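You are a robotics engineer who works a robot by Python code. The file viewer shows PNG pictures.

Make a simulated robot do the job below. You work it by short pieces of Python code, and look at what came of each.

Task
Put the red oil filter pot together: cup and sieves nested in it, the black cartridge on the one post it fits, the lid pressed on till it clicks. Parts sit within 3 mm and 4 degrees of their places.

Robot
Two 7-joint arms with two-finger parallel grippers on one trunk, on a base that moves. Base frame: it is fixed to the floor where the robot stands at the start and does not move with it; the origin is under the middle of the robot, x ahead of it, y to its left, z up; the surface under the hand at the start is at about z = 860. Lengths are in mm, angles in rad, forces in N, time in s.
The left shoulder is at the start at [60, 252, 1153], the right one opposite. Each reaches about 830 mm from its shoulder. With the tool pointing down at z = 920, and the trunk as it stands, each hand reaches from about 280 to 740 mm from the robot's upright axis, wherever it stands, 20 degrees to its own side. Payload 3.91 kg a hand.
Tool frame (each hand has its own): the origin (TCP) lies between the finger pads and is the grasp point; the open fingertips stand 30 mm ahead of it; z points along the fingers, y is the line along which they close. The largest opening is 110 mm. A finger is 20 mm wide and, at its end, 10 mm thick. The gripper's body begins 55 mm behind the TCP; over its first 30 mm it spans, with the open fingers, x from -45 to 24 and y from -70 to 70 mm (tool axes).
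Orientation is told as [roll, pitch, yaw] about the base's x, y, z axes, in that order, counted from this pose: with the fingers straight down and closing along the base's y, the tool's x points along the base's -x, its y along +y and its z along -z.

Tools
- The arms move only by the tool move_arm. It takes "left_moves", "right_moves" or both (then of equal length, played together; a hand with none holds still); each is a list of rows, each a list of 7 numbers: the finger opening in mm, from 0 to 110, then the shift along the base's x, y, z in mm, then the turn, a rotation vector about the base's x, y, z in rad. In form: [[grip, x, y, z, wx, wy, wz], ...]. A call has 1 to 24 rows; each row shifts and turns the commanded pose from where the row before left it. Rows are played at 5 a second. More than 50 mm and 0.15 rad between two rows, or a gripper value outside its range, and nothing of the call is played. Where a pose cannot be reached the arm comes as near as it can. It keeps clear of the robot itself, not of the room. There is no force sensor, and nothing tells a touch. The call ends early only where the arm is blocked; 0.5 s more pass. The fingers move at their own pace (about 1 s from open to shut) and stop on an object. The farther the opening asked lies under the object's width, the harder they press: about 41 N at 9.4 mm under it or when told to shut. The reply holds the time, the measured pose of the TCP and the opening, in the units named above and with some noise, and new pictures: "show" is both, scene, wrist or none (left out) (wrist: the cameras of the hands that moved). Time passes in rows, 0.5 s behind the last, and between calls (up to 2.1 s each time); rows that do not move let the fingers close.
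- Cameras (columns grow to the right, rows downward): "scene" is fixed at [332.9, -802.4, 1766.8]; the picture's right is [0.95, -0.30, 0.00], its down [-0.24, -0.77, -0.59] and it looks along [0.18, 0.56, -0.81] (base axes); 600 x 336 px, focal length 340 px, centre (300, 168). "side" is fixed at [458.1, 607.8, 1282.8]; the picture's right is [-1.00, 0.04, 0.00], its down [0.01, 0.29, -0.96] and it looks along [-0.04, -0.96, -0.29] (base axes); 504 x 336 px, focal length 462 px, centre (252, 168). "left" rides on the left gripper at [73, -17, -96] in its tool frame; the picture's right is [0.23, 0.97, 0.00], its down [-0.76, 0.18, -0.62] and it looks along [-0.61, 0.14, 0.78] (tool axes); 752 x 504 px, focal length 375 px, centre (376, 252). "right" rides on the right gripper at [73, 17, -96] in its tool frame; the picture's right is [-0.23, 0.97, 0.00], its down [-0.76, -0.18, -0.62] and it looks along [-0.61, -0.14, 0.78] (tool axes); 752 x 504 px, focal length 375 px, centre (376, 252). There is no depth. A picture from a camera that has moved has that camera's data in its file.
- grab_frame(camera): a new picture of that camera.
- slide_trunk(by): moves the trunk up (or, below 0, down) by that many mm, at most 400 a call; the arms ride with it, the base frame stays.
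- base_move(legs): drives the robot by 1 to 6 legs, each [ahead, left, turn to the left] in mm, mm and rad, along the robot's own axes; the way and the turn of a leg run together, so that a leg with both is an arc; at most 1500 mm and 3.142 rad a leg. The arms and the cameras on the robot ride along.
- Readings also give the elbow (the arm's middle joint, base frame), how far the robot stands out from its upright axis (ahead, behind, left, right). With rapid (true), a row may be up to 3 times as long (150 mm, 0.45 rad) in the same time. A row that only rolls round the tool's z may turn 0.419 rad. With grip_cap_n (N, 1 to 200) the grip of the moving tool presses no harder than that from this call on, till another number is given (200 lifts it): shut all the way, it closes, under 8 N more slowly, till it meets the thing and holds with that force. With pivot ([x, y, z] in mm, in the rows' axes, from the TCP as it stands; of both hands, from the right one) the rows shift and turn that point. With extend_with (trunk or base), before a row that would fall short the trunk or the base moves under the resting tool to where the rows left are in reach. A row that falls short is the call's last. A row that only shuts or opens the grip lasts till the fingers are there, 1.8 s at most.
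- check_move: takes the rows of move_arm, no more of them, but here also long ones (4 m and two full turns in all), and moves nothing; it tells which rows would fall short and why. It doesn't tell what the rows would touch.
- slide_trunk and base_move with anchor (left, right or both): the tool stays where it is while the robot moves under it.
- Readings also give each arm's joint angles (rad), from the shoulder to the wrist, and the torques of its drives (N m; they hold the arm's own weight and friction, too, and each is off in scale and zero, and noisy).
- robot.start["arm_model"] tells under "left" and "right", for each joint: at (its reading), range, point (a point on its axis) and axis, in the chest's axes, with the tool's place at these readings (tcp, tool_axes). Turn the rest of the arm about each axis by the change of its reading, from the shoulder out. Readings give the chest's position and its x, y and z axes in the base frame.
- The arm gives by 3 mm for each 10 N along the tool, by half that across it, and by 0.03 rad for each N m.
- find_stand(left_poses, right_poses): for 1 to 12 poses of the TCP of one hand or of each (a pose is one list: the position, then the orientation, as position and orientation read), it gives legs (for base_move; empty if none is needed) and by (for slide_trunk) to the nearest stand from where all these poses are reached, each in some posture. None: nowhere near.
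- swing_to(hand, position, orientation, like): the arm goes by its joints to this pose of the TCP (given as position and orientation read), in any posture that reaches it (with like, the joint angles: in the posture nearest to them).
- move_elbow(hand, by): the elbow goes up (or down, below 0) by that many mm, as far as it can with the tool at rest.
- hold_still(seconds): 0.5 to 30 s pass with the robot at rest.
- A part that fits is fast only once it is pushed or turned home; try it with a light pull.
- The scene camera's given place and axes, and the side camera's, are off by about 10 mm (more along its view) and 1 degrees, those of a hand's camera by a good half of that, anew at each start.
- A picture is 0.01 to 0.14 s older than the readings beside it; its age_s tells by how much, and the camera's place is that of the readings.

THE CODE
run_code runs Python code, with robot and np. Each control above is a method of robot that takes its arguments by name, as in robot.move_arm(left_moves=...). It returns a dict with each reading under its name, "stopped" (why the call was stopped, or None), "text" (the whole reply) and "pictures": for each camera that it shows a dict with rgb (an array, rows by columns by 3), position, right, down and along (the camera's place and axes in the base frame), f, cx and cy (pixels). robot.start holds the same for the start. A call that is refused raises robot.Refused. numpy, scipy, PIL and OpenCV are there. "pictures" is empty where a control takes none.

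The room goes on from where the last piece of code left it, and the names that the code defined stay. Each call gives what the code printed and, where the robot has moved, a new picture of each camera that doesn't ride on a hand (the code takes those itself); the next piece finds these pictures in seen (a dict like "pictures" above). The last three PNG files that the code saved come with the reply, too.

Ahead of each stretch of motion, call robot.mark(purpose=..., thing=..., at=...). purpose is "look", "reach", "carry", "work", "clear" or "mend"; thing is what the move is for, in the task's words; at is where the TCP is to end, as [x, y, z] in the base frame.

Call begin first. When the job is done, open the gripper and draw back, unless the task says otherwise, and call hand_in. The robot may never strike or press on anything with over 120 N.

Request:
begin()

```text
The code runs in /workdir/runs/start0.
clock: 0.0
left_position: [298.2, 17.3, 1236.4]
left_orientation: [-0.002, -0.002, -0.001]
left_width: 110.2
left_joint angles: [2.55, 0.253, -1.229, 1.855, -0.915, 1.827, -1.358]
left_joint torques: [13.67, 0.66, 5.14, -4.86, 0.05, 0.05, -0.04]
left_elbow: [335.8, 308.8, 1332.2]
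right_position: [299.5, -312.7, 1235.5]
right_orientation: [0.0, -0.001, -0.001]
right_width: 109.9
right_joint angles: [0.492, 2.192, 0.609, 2.112, -0.696, 1.705, -2.349]
right_joint torques: [5.69, 8.35, 5.1, -5.18, 0.11, -0.07, -0.02]
right_elbow: [71.9, -511.8, 1362.9]
trunk travel left (down, up): [-415.0, 99.0]
robot x, y, heading: [-1.6, -2.0, -0.002]
stands out: [411.0, 284.0, 371.0, 593.0]
chest position: [41.6, -0.6, 1162.7]
chest axes: [[0.9049, 0.0, -0.4256], [0.0, 1.0, 0.0], [0.4256, 0.0, 0.9049]]
at 0 s; pictures: scene, side
```

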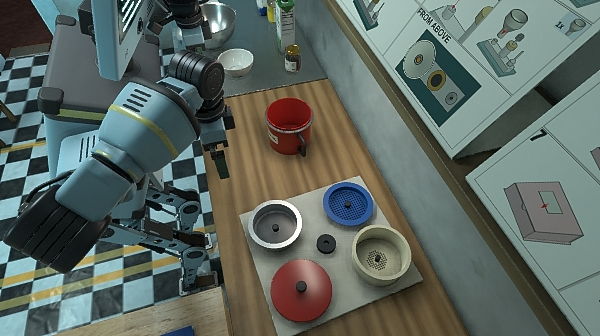

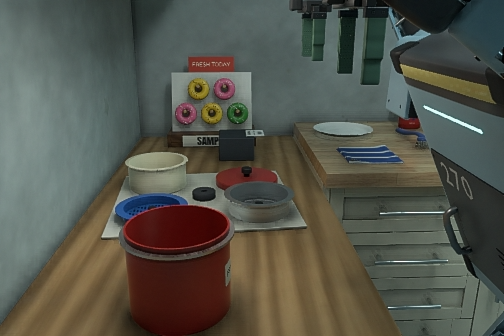

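```python
from PIL import Image
import cv2, json
print(robot.start.keys())
print(robot.start['arm_model'])
P={}
for c in ['scene','side','left','right']:
    r=robot.grab_frame(camera=c)
    P[c]=r['pictures'][c]
    print(c,{k:v for k,v in P[c].items() if k!='rgb'})
def sv(p,name,s=1,box=None):
    im=Image.fromarray(p['rgb'] if isinstance(p,dict) else p)
    if box: im=im.crop(box)
    im=im.resize((int(im.width*s),int(im.height*s)),Image.LANCZOS)
    im.save(name)
sv(P['scene'],'scene.png',3)
sv(P['left'],'left.png',1.5)
sv(P['right'],'right.png',1.5)
```

```text
dict_keys(['stopped', 'text', 'clock', 'left_position', 'left_orientation', 'left_width', 'left_joint angles', 'left_joint torques', 'left_elbow', 'right_position', 'right_orientation', 'right_width', 'right_joint angles', 'right_joint torques', 'right_elbow', 'trunk travel left (down, up)', 'robot x, y, heading', 'stands out', 'chest position', 'chest axes', 'pictures', 'arm_model'])
{'left': {'at': [2.54923, 0.25325, -1.22836, 1.85528, -0.9142, 1.82666, -1.35787], 'range': [[-1.15192, 2.96706], [-0.40143, 2.56563], [-2.56563, 2.56563], [0.03491, 2.51327], [-2.86234, 2.86234], [-2.00713, 2.00713], [-3.00197, 3.00197]], 'point': [[20.0, 182.0, 0.0], [20.0, 252.0, 0.0], [74.0, 277.0, 80.2], [195.5, 308.0, 278.8], [181.0, 214.6, 319.1], [119.9, 17.1, 348.9], [143.4, 17.0, 299.2]], 'axis': [[0.0, -1.0, 0.0], [-0.8296, 0.0, 0.5583], [-0.5405, -0.2505, -0.8032], [0.8285, -0.325, -0.4561], [0.2926, 0.9456, -0.1424], [0.884, -0.2107, 0.4174], [-0.4269, 0.0007, 0.9043]], 'slides': [False, False, False, False, False, False, False], 'tcp': [201.0, 16.9, 177.1], 'tool_axes': [[-0.9043, -0.0007, -0.4269], [-0.0003, 1.0, -0.0009], [0.4269, -0.0007, -0.9043]]}, 'right': {'at': [0.49166, 2.19231, 0.60982, 2.1122, -0.69691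, 1.70536, -2.34939], 'range': [[-1.15192, 2.96706], [-0.40143, 2.56563], [-2.56563, 2.56563], [0.03491, 2.51327], [-2.86234, 2.86234], [-2.00713, 2.00713], [-3.00197, 3.00197]], 'point': [[20.0, -182.0, 0.0], [20.0, -252.0, 0.0], [-7.4, -333.2, 51.2], [-56.4, -512.6, 194.8], [0.6, -459.0, 261.5], [120.2, -311.8, 349.0], [143.7, -311.8, 299.2]], 'axis': [[0.0, -1.0, 0.0], [-0.8815, 0.0, -0.4721], [-0.2749, -0.813, 0.5133], [-0.8195, 0.4773, 0.3171], [0.5726, 0.7047, 0.4189], [-0.6435, 0.7029, -0.303], [0.4266, 0.0007, -0.9044]], 'slides': [False, False, False, False, False, False, False], 'tcp': [201.3, -311.7, 177.1], 'tool_axes': [[-0.9044, 0.0009, -0.4266], [0.0005, 1.0, 0.001], [0.4266, 0.0007, -0.9044]]}}
scene {'position': array([ 332.9, -802.4, 1766.8]), 'right': array([ 0.9542, -0.2993,  0.    ]), 'down': array([-0.2422, -0.7723, -0.5873]), 'along': array([ 0.1758,  0.5604, -0.8094]), 'f': 339.8, 'cx': 300.0, 'cy': 168.0, 'age_s': 0.116}
side {'position': array([ 458.1,  607.8, 1282.8]), 'right': array([-0.9991,  0.0429,  0.    ]), 'down': array([ 0.0125,  0.2907, -0.9567]), 'along': array([-0.041 , -0.9558, -0.291 ]), 'f': 461.6, 'cx': 252.0, 'cy': 168.0, 'age_s': 0.095}
left {'position': array([2.2530e+02, 1.3000e+00, 1.3321e+03]), 'right': array([-2.292e-01,  9.734e-01,  7.000e-04]), 'down': array([0.761 , 0.1787, 0.6237]), 'along': array([ 0.6069,  0.1434, -0.7817]), 'f': 374.8, 'cx': 376.0, 'cy': 252.0, 'age_s': 0.101}
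right {'position': array([ 224.7, -293.8, 1331.7]), 'right': array([0.2277, 0.9738, 0.0013]), 'down': array([ 0.7611, -0.1788,  0.6235]), 'along': array([ 0.6073, -0.141 , -0.7819]), 'f': 374.8, 'cx': 376.0, 'cy': 252.0, 'age_s': 0.114}
at 0 s; pictures: scene.png, left.png, right.png
```

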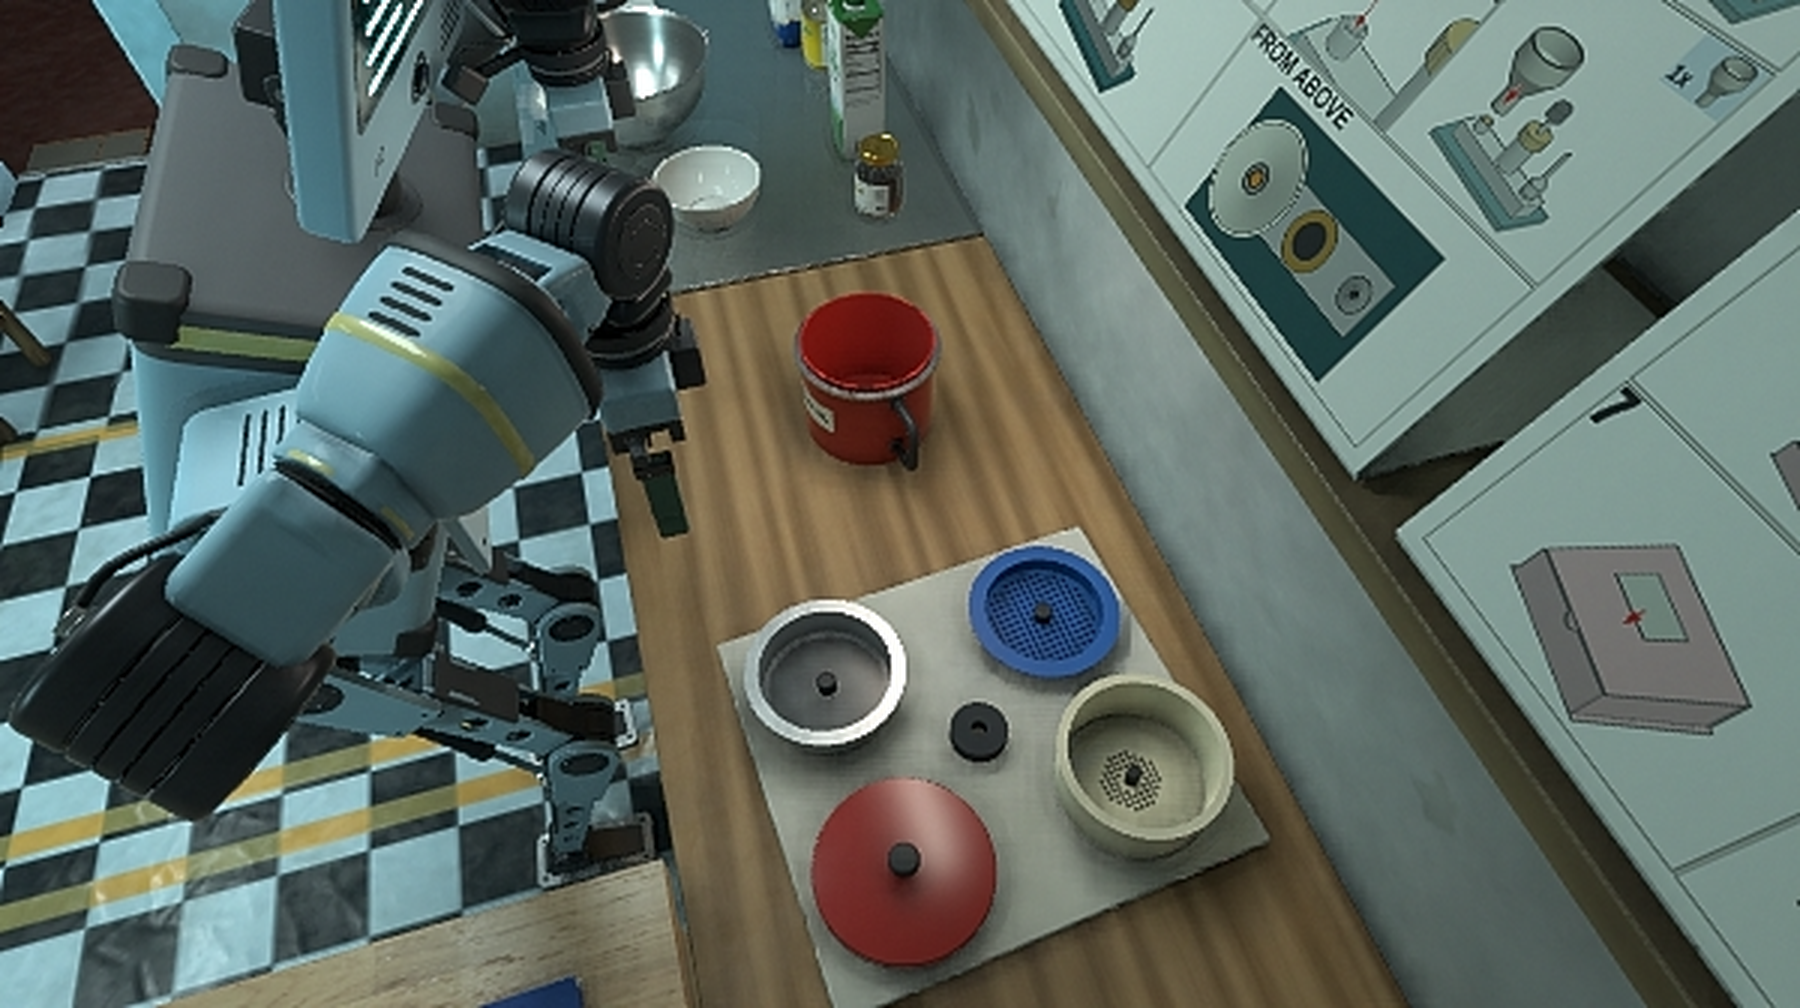

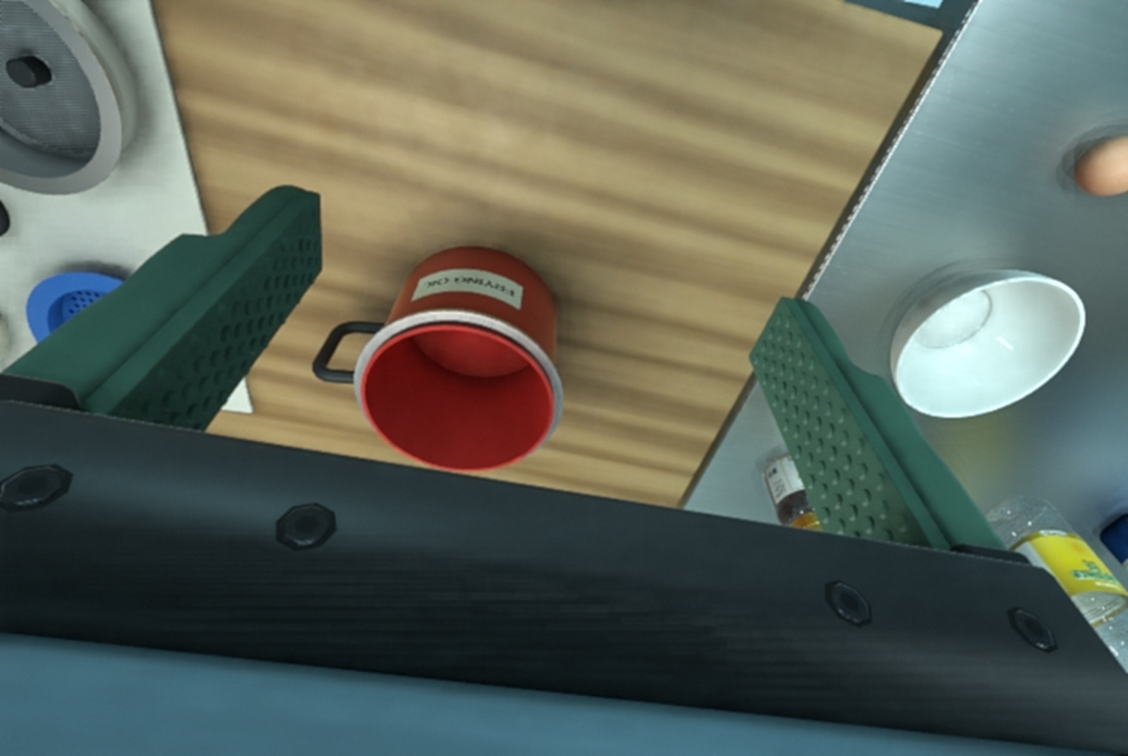

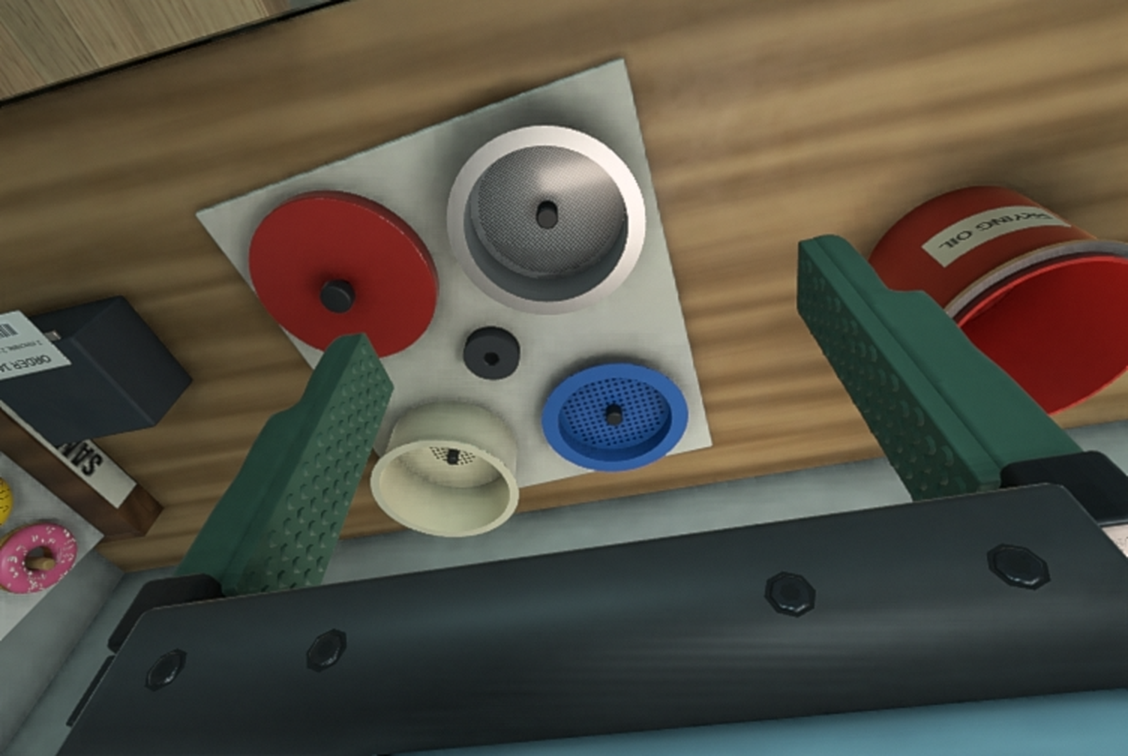

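```python
sv(P['side'],'a.png',5,(90,130,330,336))
sv(P['right'],'b.png',4,(140,60,480,370))
sv(P['scene'],'c.png',7,(230,170,430,336))
```

```text
at 0 s; pictures: a.png, b.png, c.png
```

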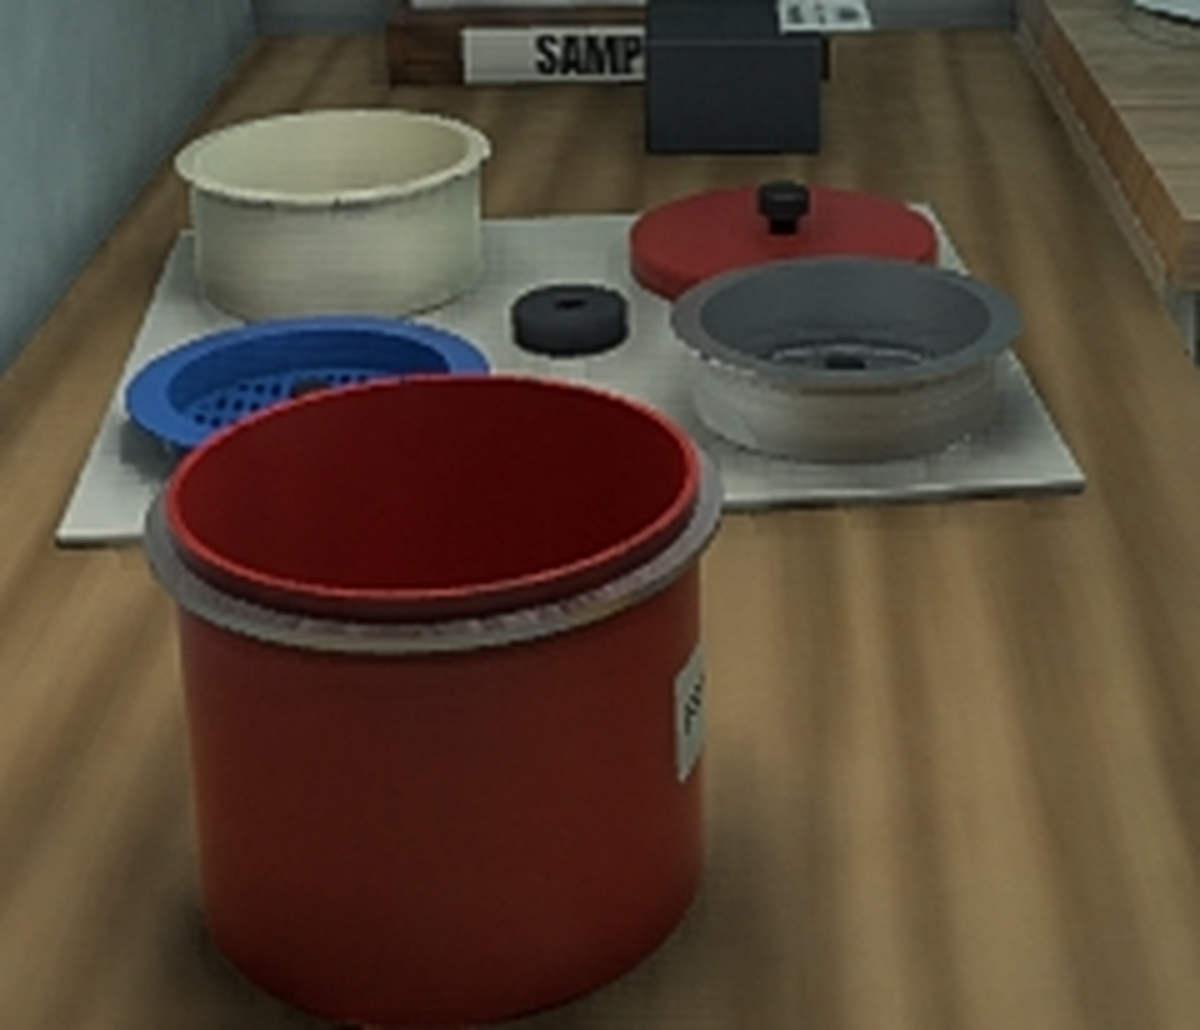

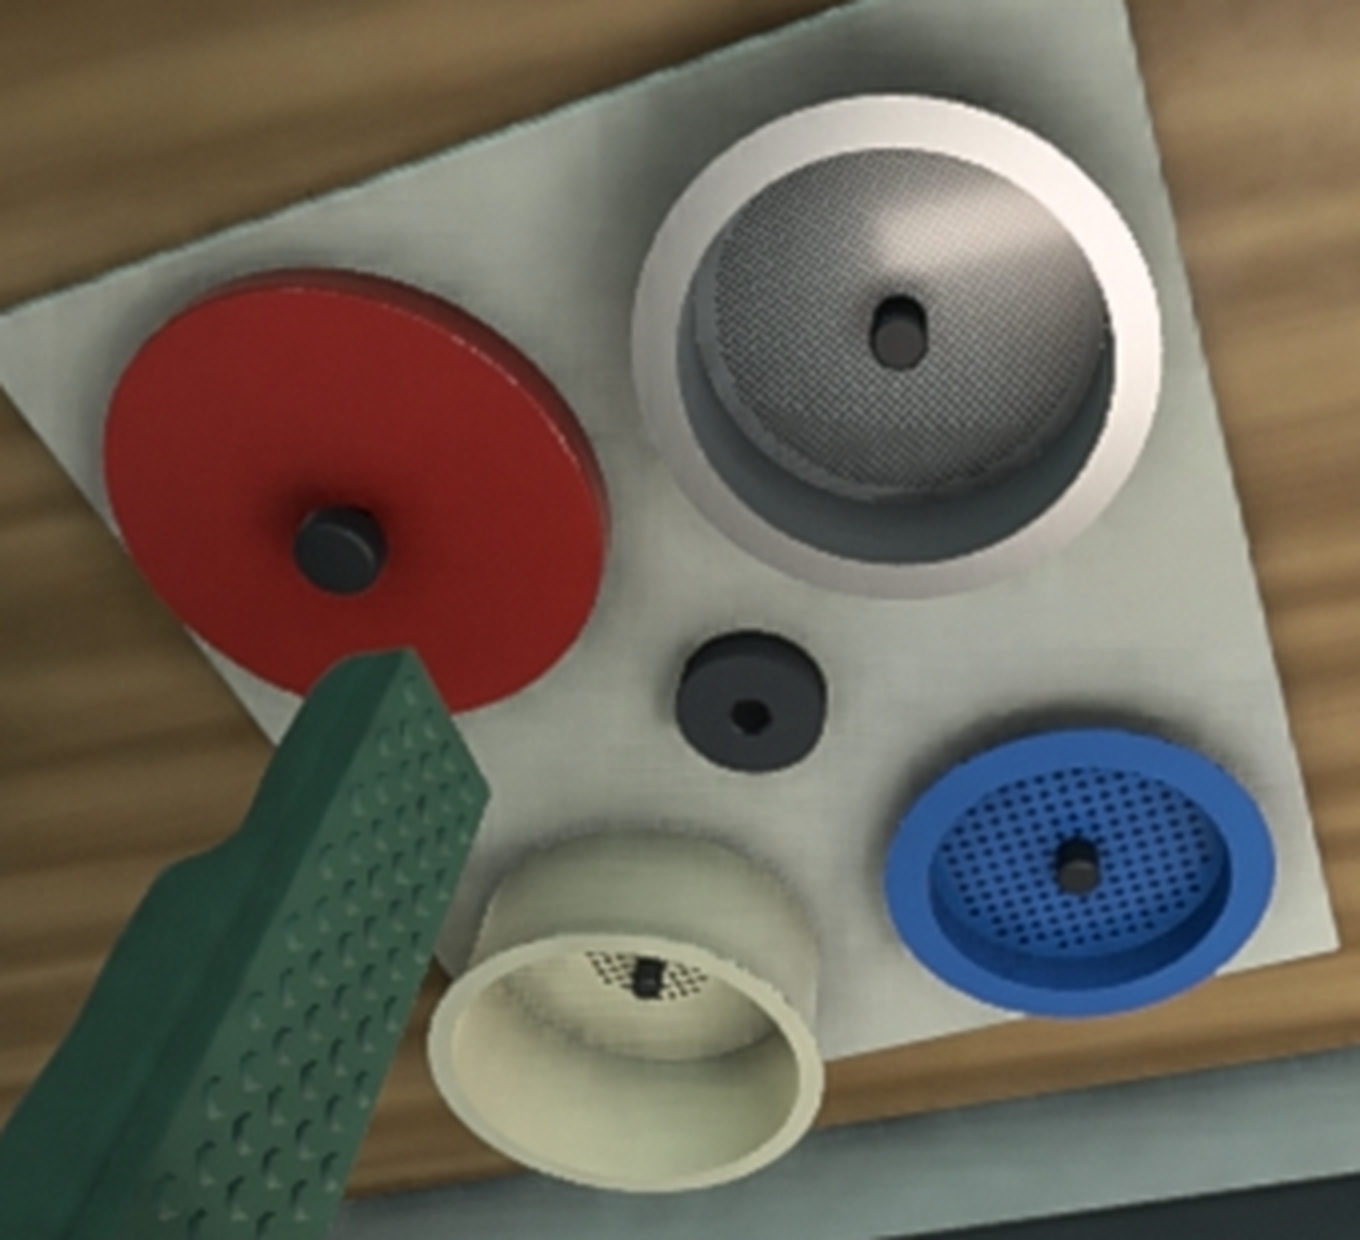

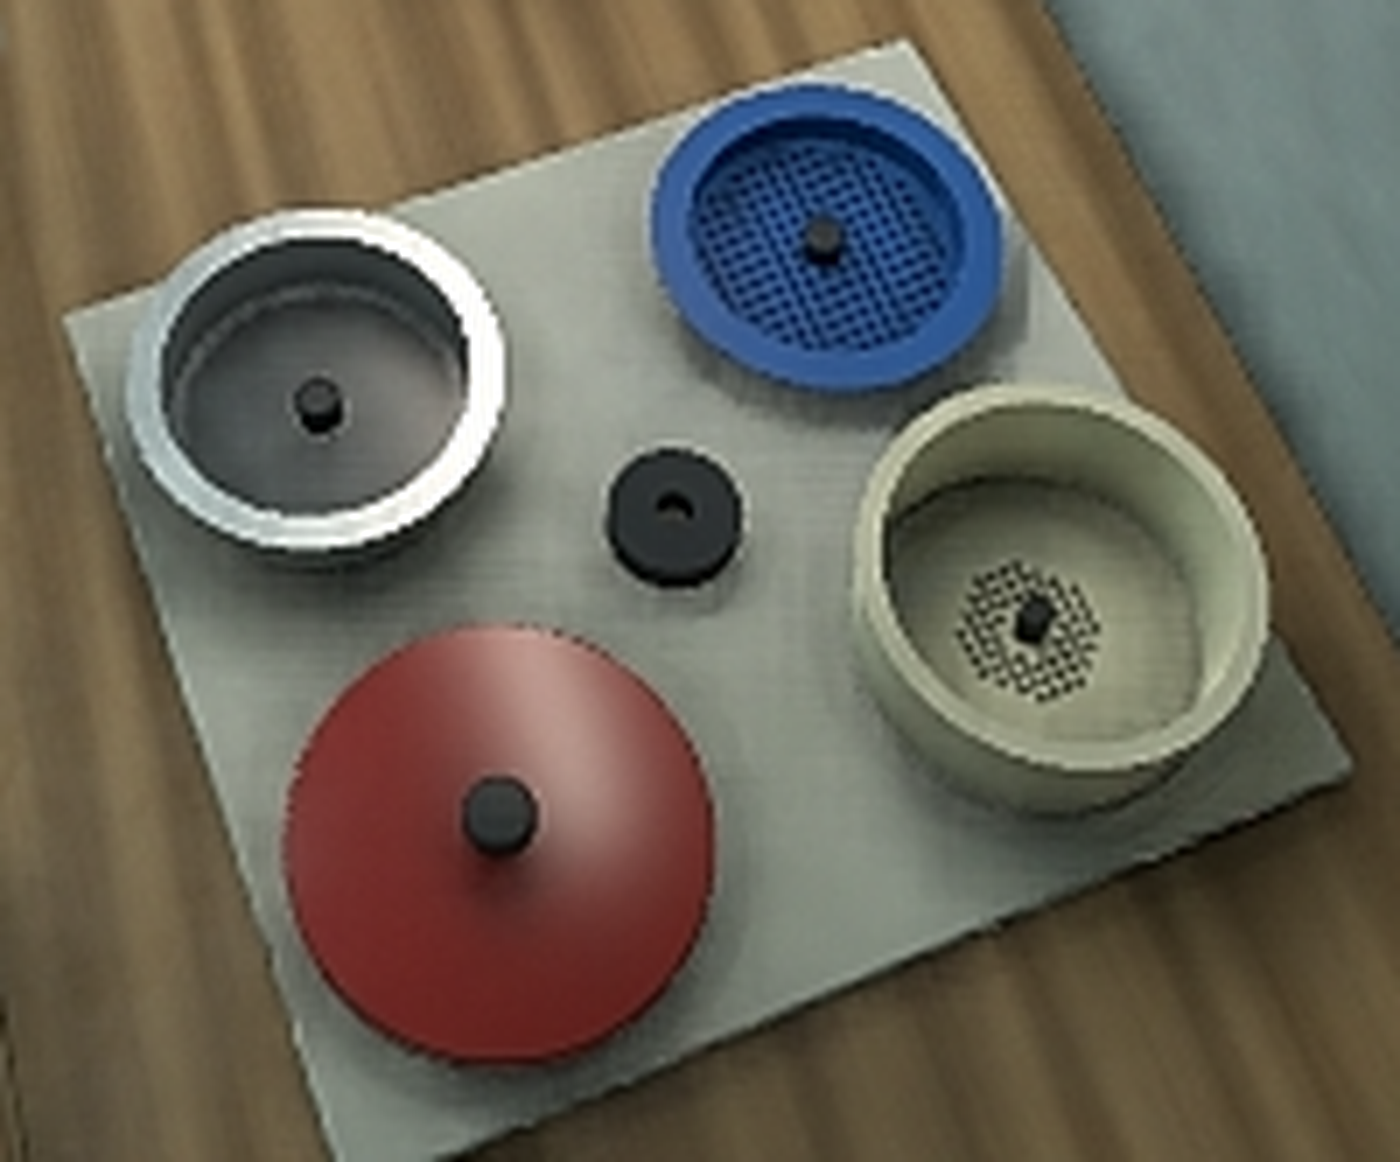

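```python
def avg(c,n=6):
    ps=[robot.grab_frame(camera=c)['pictures'][c] for _ in range(n)]
    p=dict(ps[0]); p['rgb']=np.clip(np.mean([q['rgb'].astype(float) for q in ps],0)+.5,0,255).astype(np.uint8)
    for k in ['position','right','down','along']: p[k]=np.mean([q[k] for q in ps],0)
    return p
A0={c:avg(c) for c in ['scene','side','left','right']}
def proj(p,X):
    X=np.atleast_2d(X)-p['position']
    z=X@p['along']
    return np.stack([p['cx']+p['f']*(X@p['right'])/z,p['cy']+p['f']*(X@p['down'])/z],-1)
def ray(p,u,v):
    d=p['along']+p['right']*(u-p['cx'])/p['f']+p['down']*(v-p['cy'])/p['f']
    return d/np.linalg.norm(d)
def onz(p,u,v,z):
    d=ray(p,u,v); return p['position']+d*(z-p['position'][2])/d[2]
def tri(obs):
    A=np.zeros((3,3));b=np.zeros(3)
    for p,u,v in obs:
        d=ray(p,u,v);M=np.eye(3)-np.outer(d,d);A+=M;b+=M@p['position']
    X=np.linalg.solve(A,b)
    return X,[np.round(proj(p,X)[0]-[u,v],1) for p,u,v in obs]
S,D,L,R=[A0[c] for c in ['scene','side','left','right']]
def fa(x,y): return 90+x/5,130+y/5
def fb(x,y): return 140+x/4,60+y/4
def fc(x,y): return 230+x/7,170+y/7
print('lid knob',tri([(D,*fa(783,192)),(R,*fb(338,555)),(S,*fc(500,810))]))
print('cart',tri([(D,*fa(570,303)),(R,*fb(751,716)),(S,*fc(675,505))]))
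print('steel post',tri([(D,*fa(846,360)),(R,*fb(899,345)),(S,*fc(320,398))]))
print('blue post',tri([(D,*fa(310,385)),(R,*fb(1077,875)),(S,*fc(823,235))]))
print('cup post',tri([(R,*fb(647,988)),(S,*fc(1037,607))]))
print('mat c1',tri([(D,*fa(1083,483)),(R,623/1.5,59/1.5),(S,*fc(65,318))]))
print('mat c2',tri([(D,*fa(57,538)),(R,*fb(1338,945)),(S,*fc(905,40)),(L,252/1.5,412/1.5)]))
print('mat c3',tri([(D,*fa(183,232)),(S,*fc(1353,765))]))
print('mat c4',tri([(D,*fa(928,205)),(R,196/1.5,213/1.5)]))
sv(R,'a.png',12,(270,270,350,365))
sv(R,'b.png',14,(300,205,360,265))
sv(L,'c.png',5,(195,150,395,325))
```

```text
lid knob (array([ 418.63479587, -549.30290246,  919.86476547]), [array([1.5, 3.5]), array([-10.1,   3.2]), array([ 1. , -4.3])])
cart (array([ 523.89696775, -448.19222583,  896.4414945 ]), [array([2.2, 3.6]), array([-8.8,  1.9]), array([ 1.2, -4.7])])
steel post (array([ 398.4375697 , -361.95317679,  899.28707306]), [array([0.8, 3.4]), array([-11.4,   2.2]), array([-0.2, -4.6])])
blue post (array([ 629.31674717, -347.80952   ,  894.45796492]), [array([4. , 4.4]), array([-8.7,  1.6]), array([ 1.7, -5.6])])
cup post (array([ 646.18733695, -529.67070746,  886.66726754]), [array([-4.7, -4.7]), array([ 2.1, -3.6])])
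mat c1 (array([ 304.40624632, -281.78477455,  874.89348292]), [array([0. , 2.8]), array([-12.2,   2.7]), array([-0.9, -4.1])])
mat c2 (array([ 714.95141795, -245.31060793,  868.46190904]), [array([4.3, 6. ]), array([-7.7, -0.8]), array([ 1.5, -6.2]), array([-3.7,  1. ])])
mat c3 (array([ 739.85878427, -624.32204143,  882.12796807]), [array([5.1, 1.9]), array([ 5. , -2.7])])
mat c4 (array([ 334.99329211, -623.14651016,  896.43391014]), [array([1.4, 0.7]), array([0.7, 3.8])])
at 0 s; pictures: a.png, b.png, c.png
```

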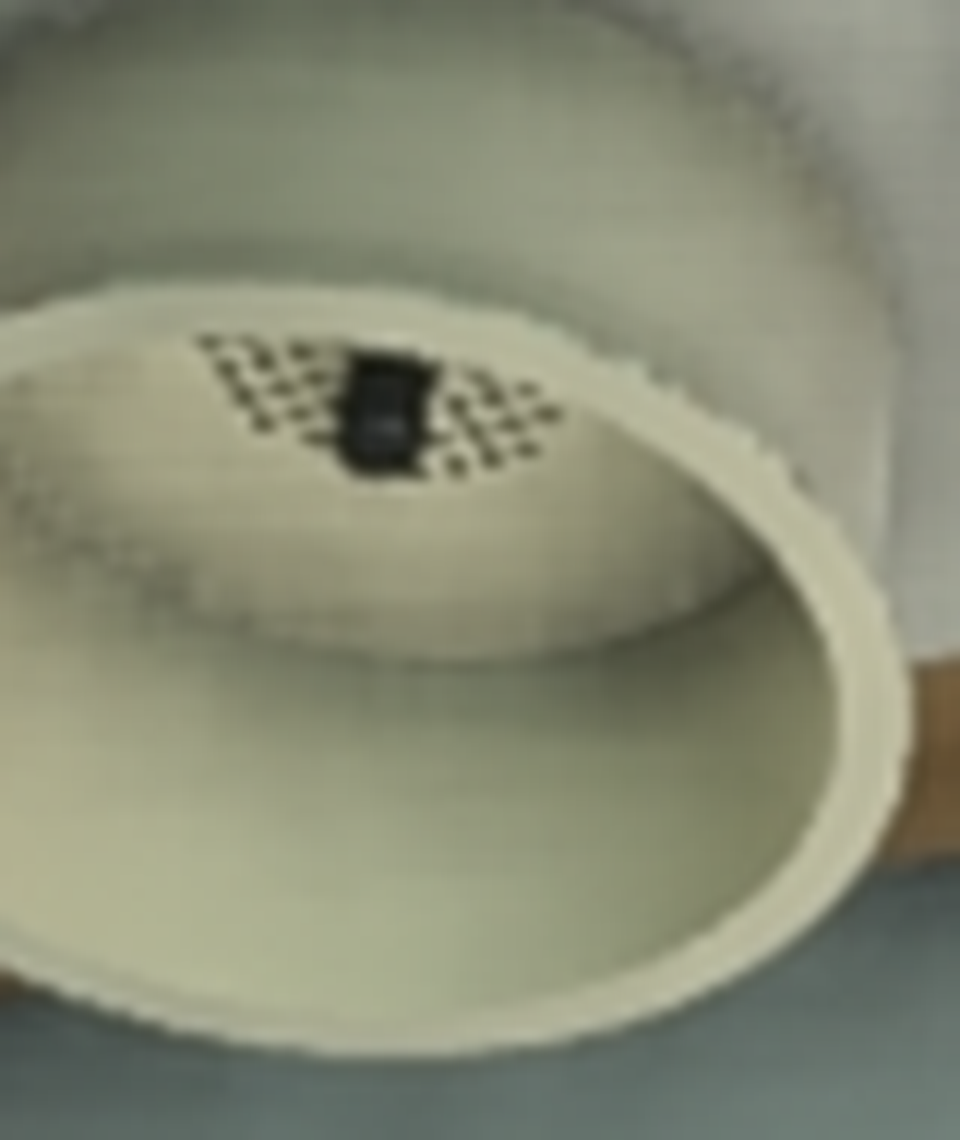

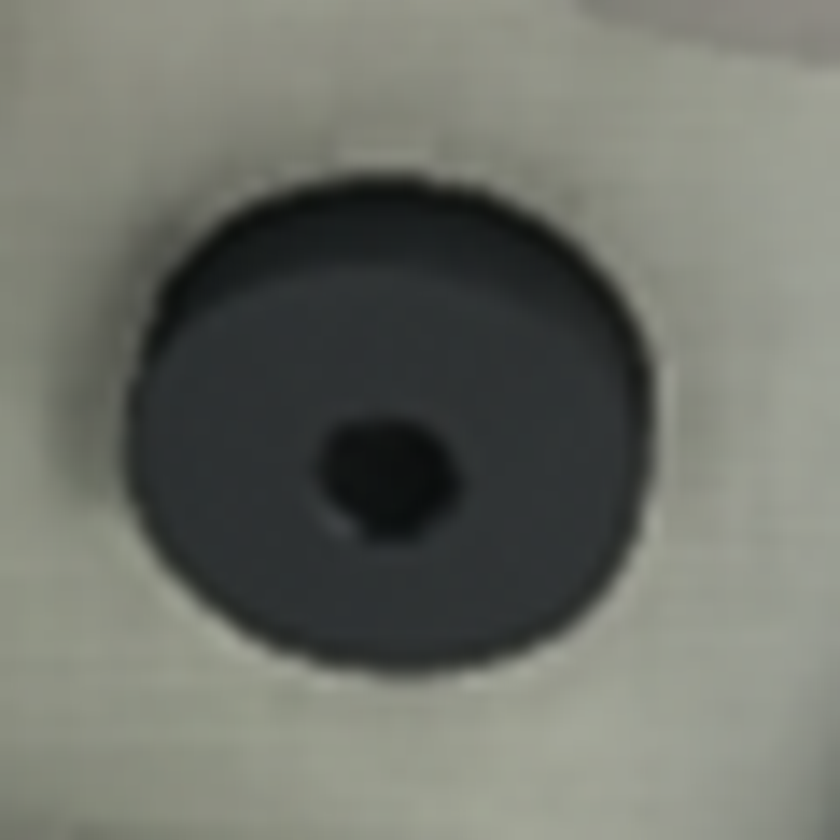

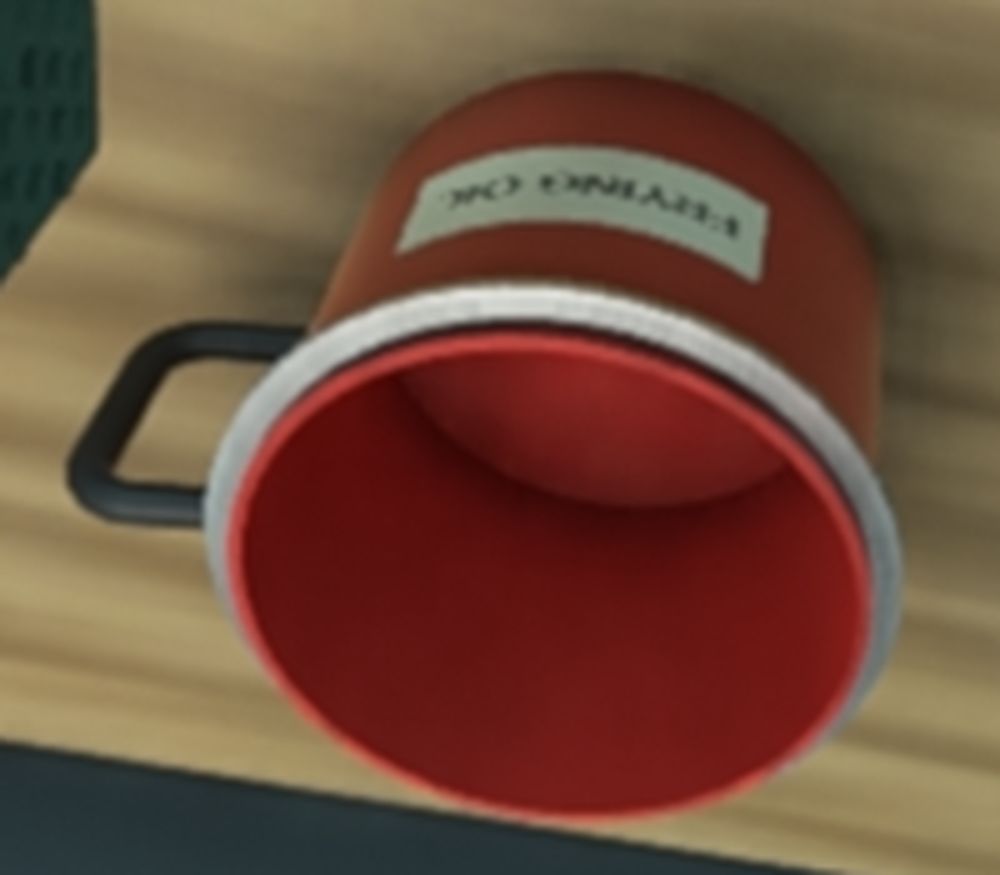

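```python
from scipy.spatial.transform import Rotation as Rot
from scipy.optimize import least_squares
from scipy import ndimage as ndi
from PIL import ImageDraw
def corr(p,c):
    B=np.stack([p['right'],p['down'],p['along']],1)
    U,_,Vt=np.linalg.svd(B);B=U@Vt
    B2=B@Rot.from_rotvec(c[:3]).as_matrix()
    q=dict(p);q['position']=p['position']+B@c[3:6];q['right'],q['down'],q['along']=B2.T
    return q
def grid(p,name,box,s,marks=None,gamma=1):
    a=p['rgb'] if isinstance(p,dict) else p
    a=(255*(a/255.)**gamma).astype(np.uint8)
    im=Image.fromarray(a).crop(box); im=im.resize((int(im.width*s),int(im.height*s)),Image.BICUBIC)
    d=ImageDraw.Draw(im)
    if marks is not None:
        for m,col in marks:
            for u,v in m:
                x,y=(u-box[0])*s,(v-box[1])*s
                d.ellipse([x-1,y-1,x+1,y+1],fill=col)
    if name: im.save(name)
    return im
sv(S,'a.png',7,(180,0,340,170))
sv(L,'b.png',3,(430,0,752,400))
sv(R,'c.png',4,(520,100,752,300))
```

```text
at 0 s; pictures: a.png, b.png, c.png
```

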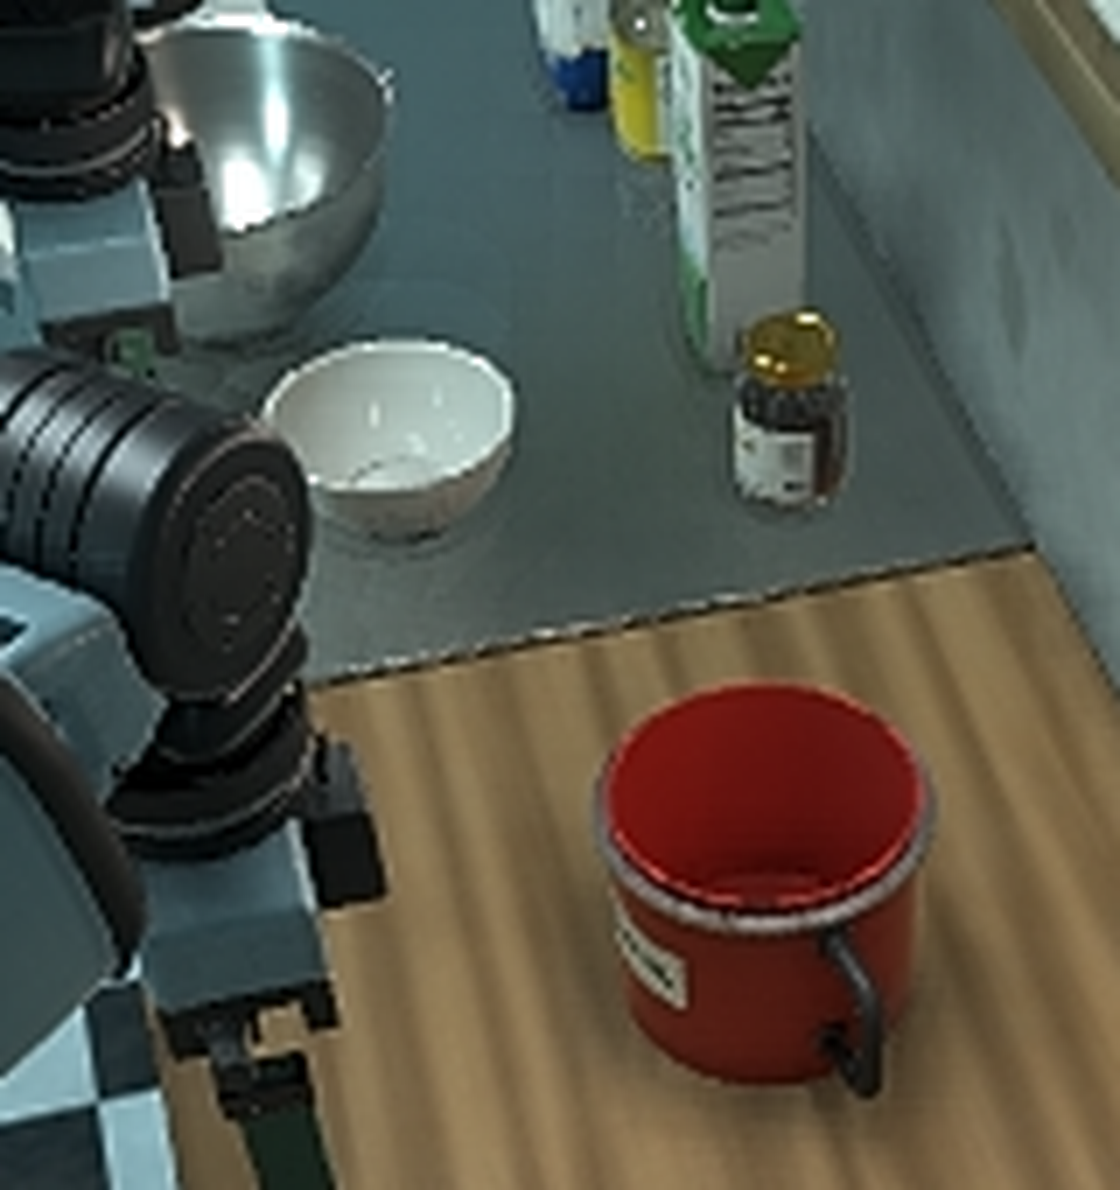

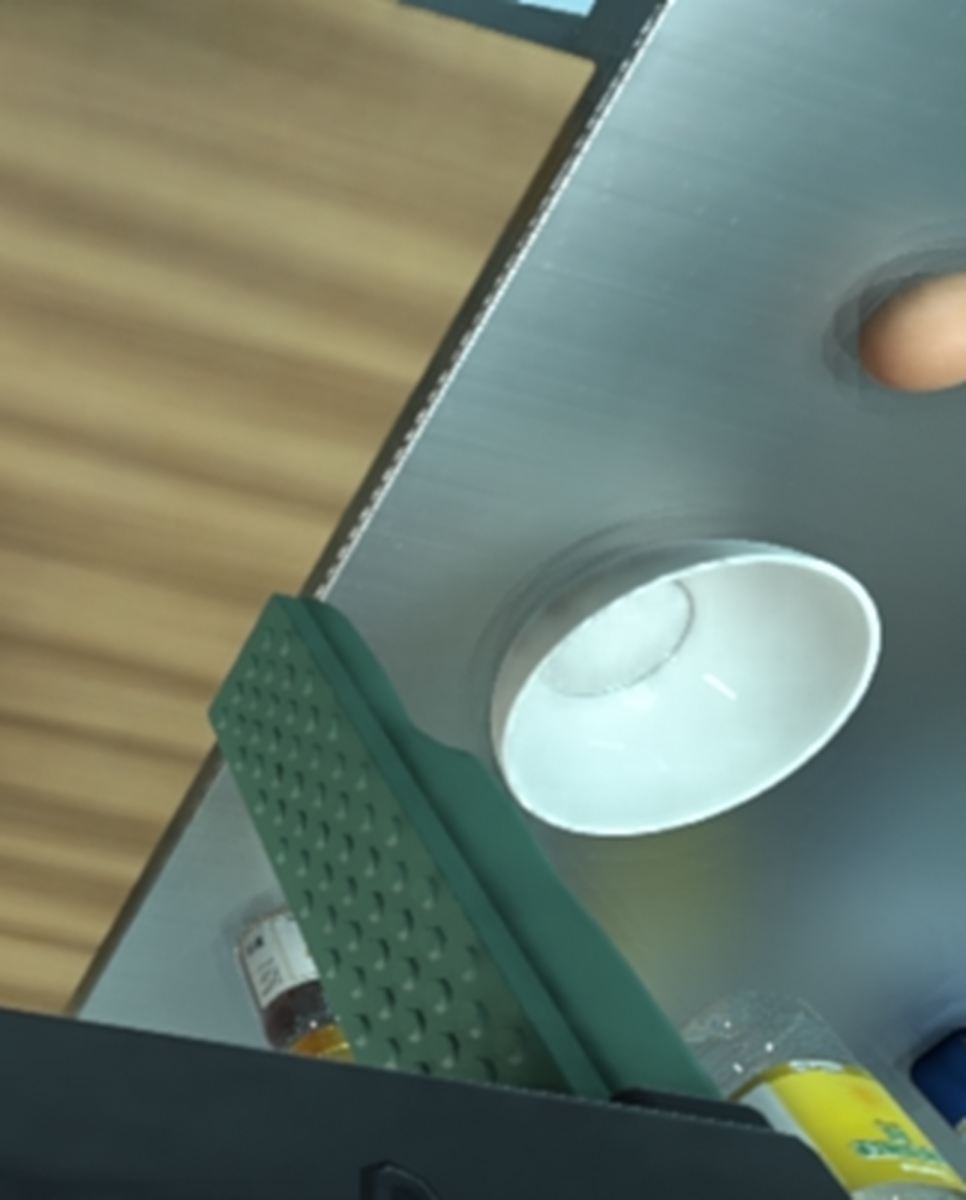

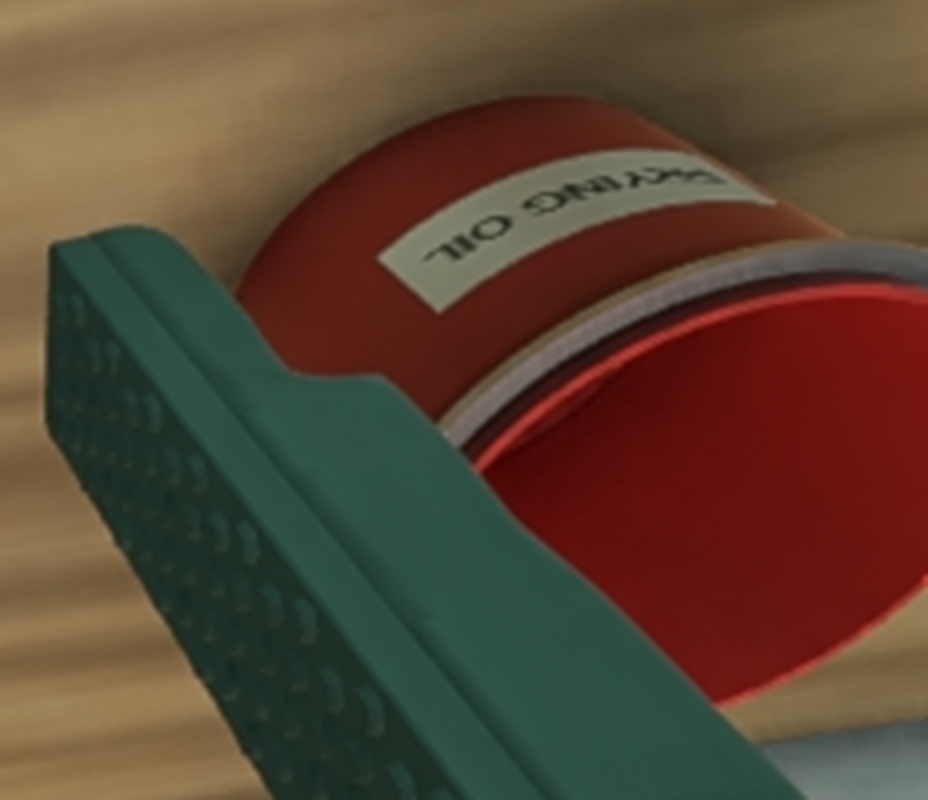

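```python
R0=np.diag([-1.,1,-1])
def toolR(o): return Rot.from_euler('xyz',o).as_matrix()@R0
def readpose(h,n=8):
    rs=[robot.grab_frame(camera=h) for _ in range(n)]
    return rs
r=robot.grab_frame(camera='right'); print(r.keys()); print(r['text'])
# nominal camera in tool frame
for h in ['left','right']:
    p=robot.grab_frame(camera=h)
    q=p['pictures'][h]
    if h+'_position' in p:
        T=toolR(p[h+'_orientation'])
        print(h,T.T@(q['position']-np.array(p[h+'_position'])),[T.T@q[k] for k in ['right','down','along']])
print(R['position'],L['position'])
```

```text
dict_keys(['stopped', 'text', 'taken', 'pictures'])
taken
[ 224.7 -293.8 1331.7] [2.2530e+02 1.3000e+00 1.3321e+03]
at 0 s; pictures: none, as the robot has not moved
```

```python
def camtool(h):
    s=1 if h=='right' else -1
    along=np.array([-0.6071,-0.1422*s,0.7818]); right=np.array([-0.2285*s,0.9736,0.]); 
    along/=np.linalg.norm(along); right-=along*(right@along); right/=np.linalg.norm(right)
    down=np.cross(along,right)
    return dict(position=np.array([73.,17*s,-96]),right=right,down=down,along=along,f=374.8,cx=376.,cy=252.)
CT={h:camtool(h) for h in ['left','right']}
print(CT)
tips=np.array([[10,-55,30],[-10,-55,30],[10,55,30],[-10,55,30.]])
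print(proj(CT['right'],tips)); print(proj(CT['left'],tips))
im1=grid(R,None,(200,200,290,290),8,[(proj(CT['right'],tips),'red')])
im2=grid(R,None,(500,140,590,230),8,[(proj(CT['right'],tips),'red')])
im3=grid(L,None,(160,110,250,200),8,[(proj(CT['left'],tips),'red')])
im4=grid(L,None,(480,180,570,270),8,[(proj(CT['left'],tips),'red')])
def mont(ims,name,nc=2):
    w=max(i.width for i in ims);h=max(i.height for i in ims)
    nr=(len(ims)+nc-1)//nc
    M=Image.new('RGB',(w*nc,h*nr))
    for k,i in enumerate(ims): M.paste(i,((k%nc)*w,(k//nc)*h))
    M.save(name)
mont([im1,im2,im3,im4],'a.png')
```

```text
{'left': {'position': array([ 73., -17., -96.]), 'right': array([2.28319721e-01, 9.73586184e-01, 2.16100644e-04]), 'down': array([-0.761118  ,  0.17863133, -0.62353046]), 'along': array([-0.60709924,  0.14219982,  0.78179903]), 'f': 374.8, 'cx': 376.0, 'cy': 252.0}, 'right': {'position': array([ 73.,  17., -96.]), 'right': array([-2.28319721e-01,  9.73586184e-01, -2.16100644e-04]), 'down': array([-0.761118  , -0.17863133, -0.62353046]), 'along': array([-0.60709924, -0.14219982,  0.78179903]), 'f': 374.8, 'cx': 376.0, 'cy': 252.0}}
[[233.8712379  206.73365485]
 [255.47066601 246.03984934]
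 [522.53312407 145.27459809]
 [522.06119397 194.06605042]]
[[229.46687593 145.27459809]
 [229.93880603 194.06605042]
 [518.1287621  206.73365485]
 [496.52933399 246.03984934]]
at 0 s; pictures: a.png
```

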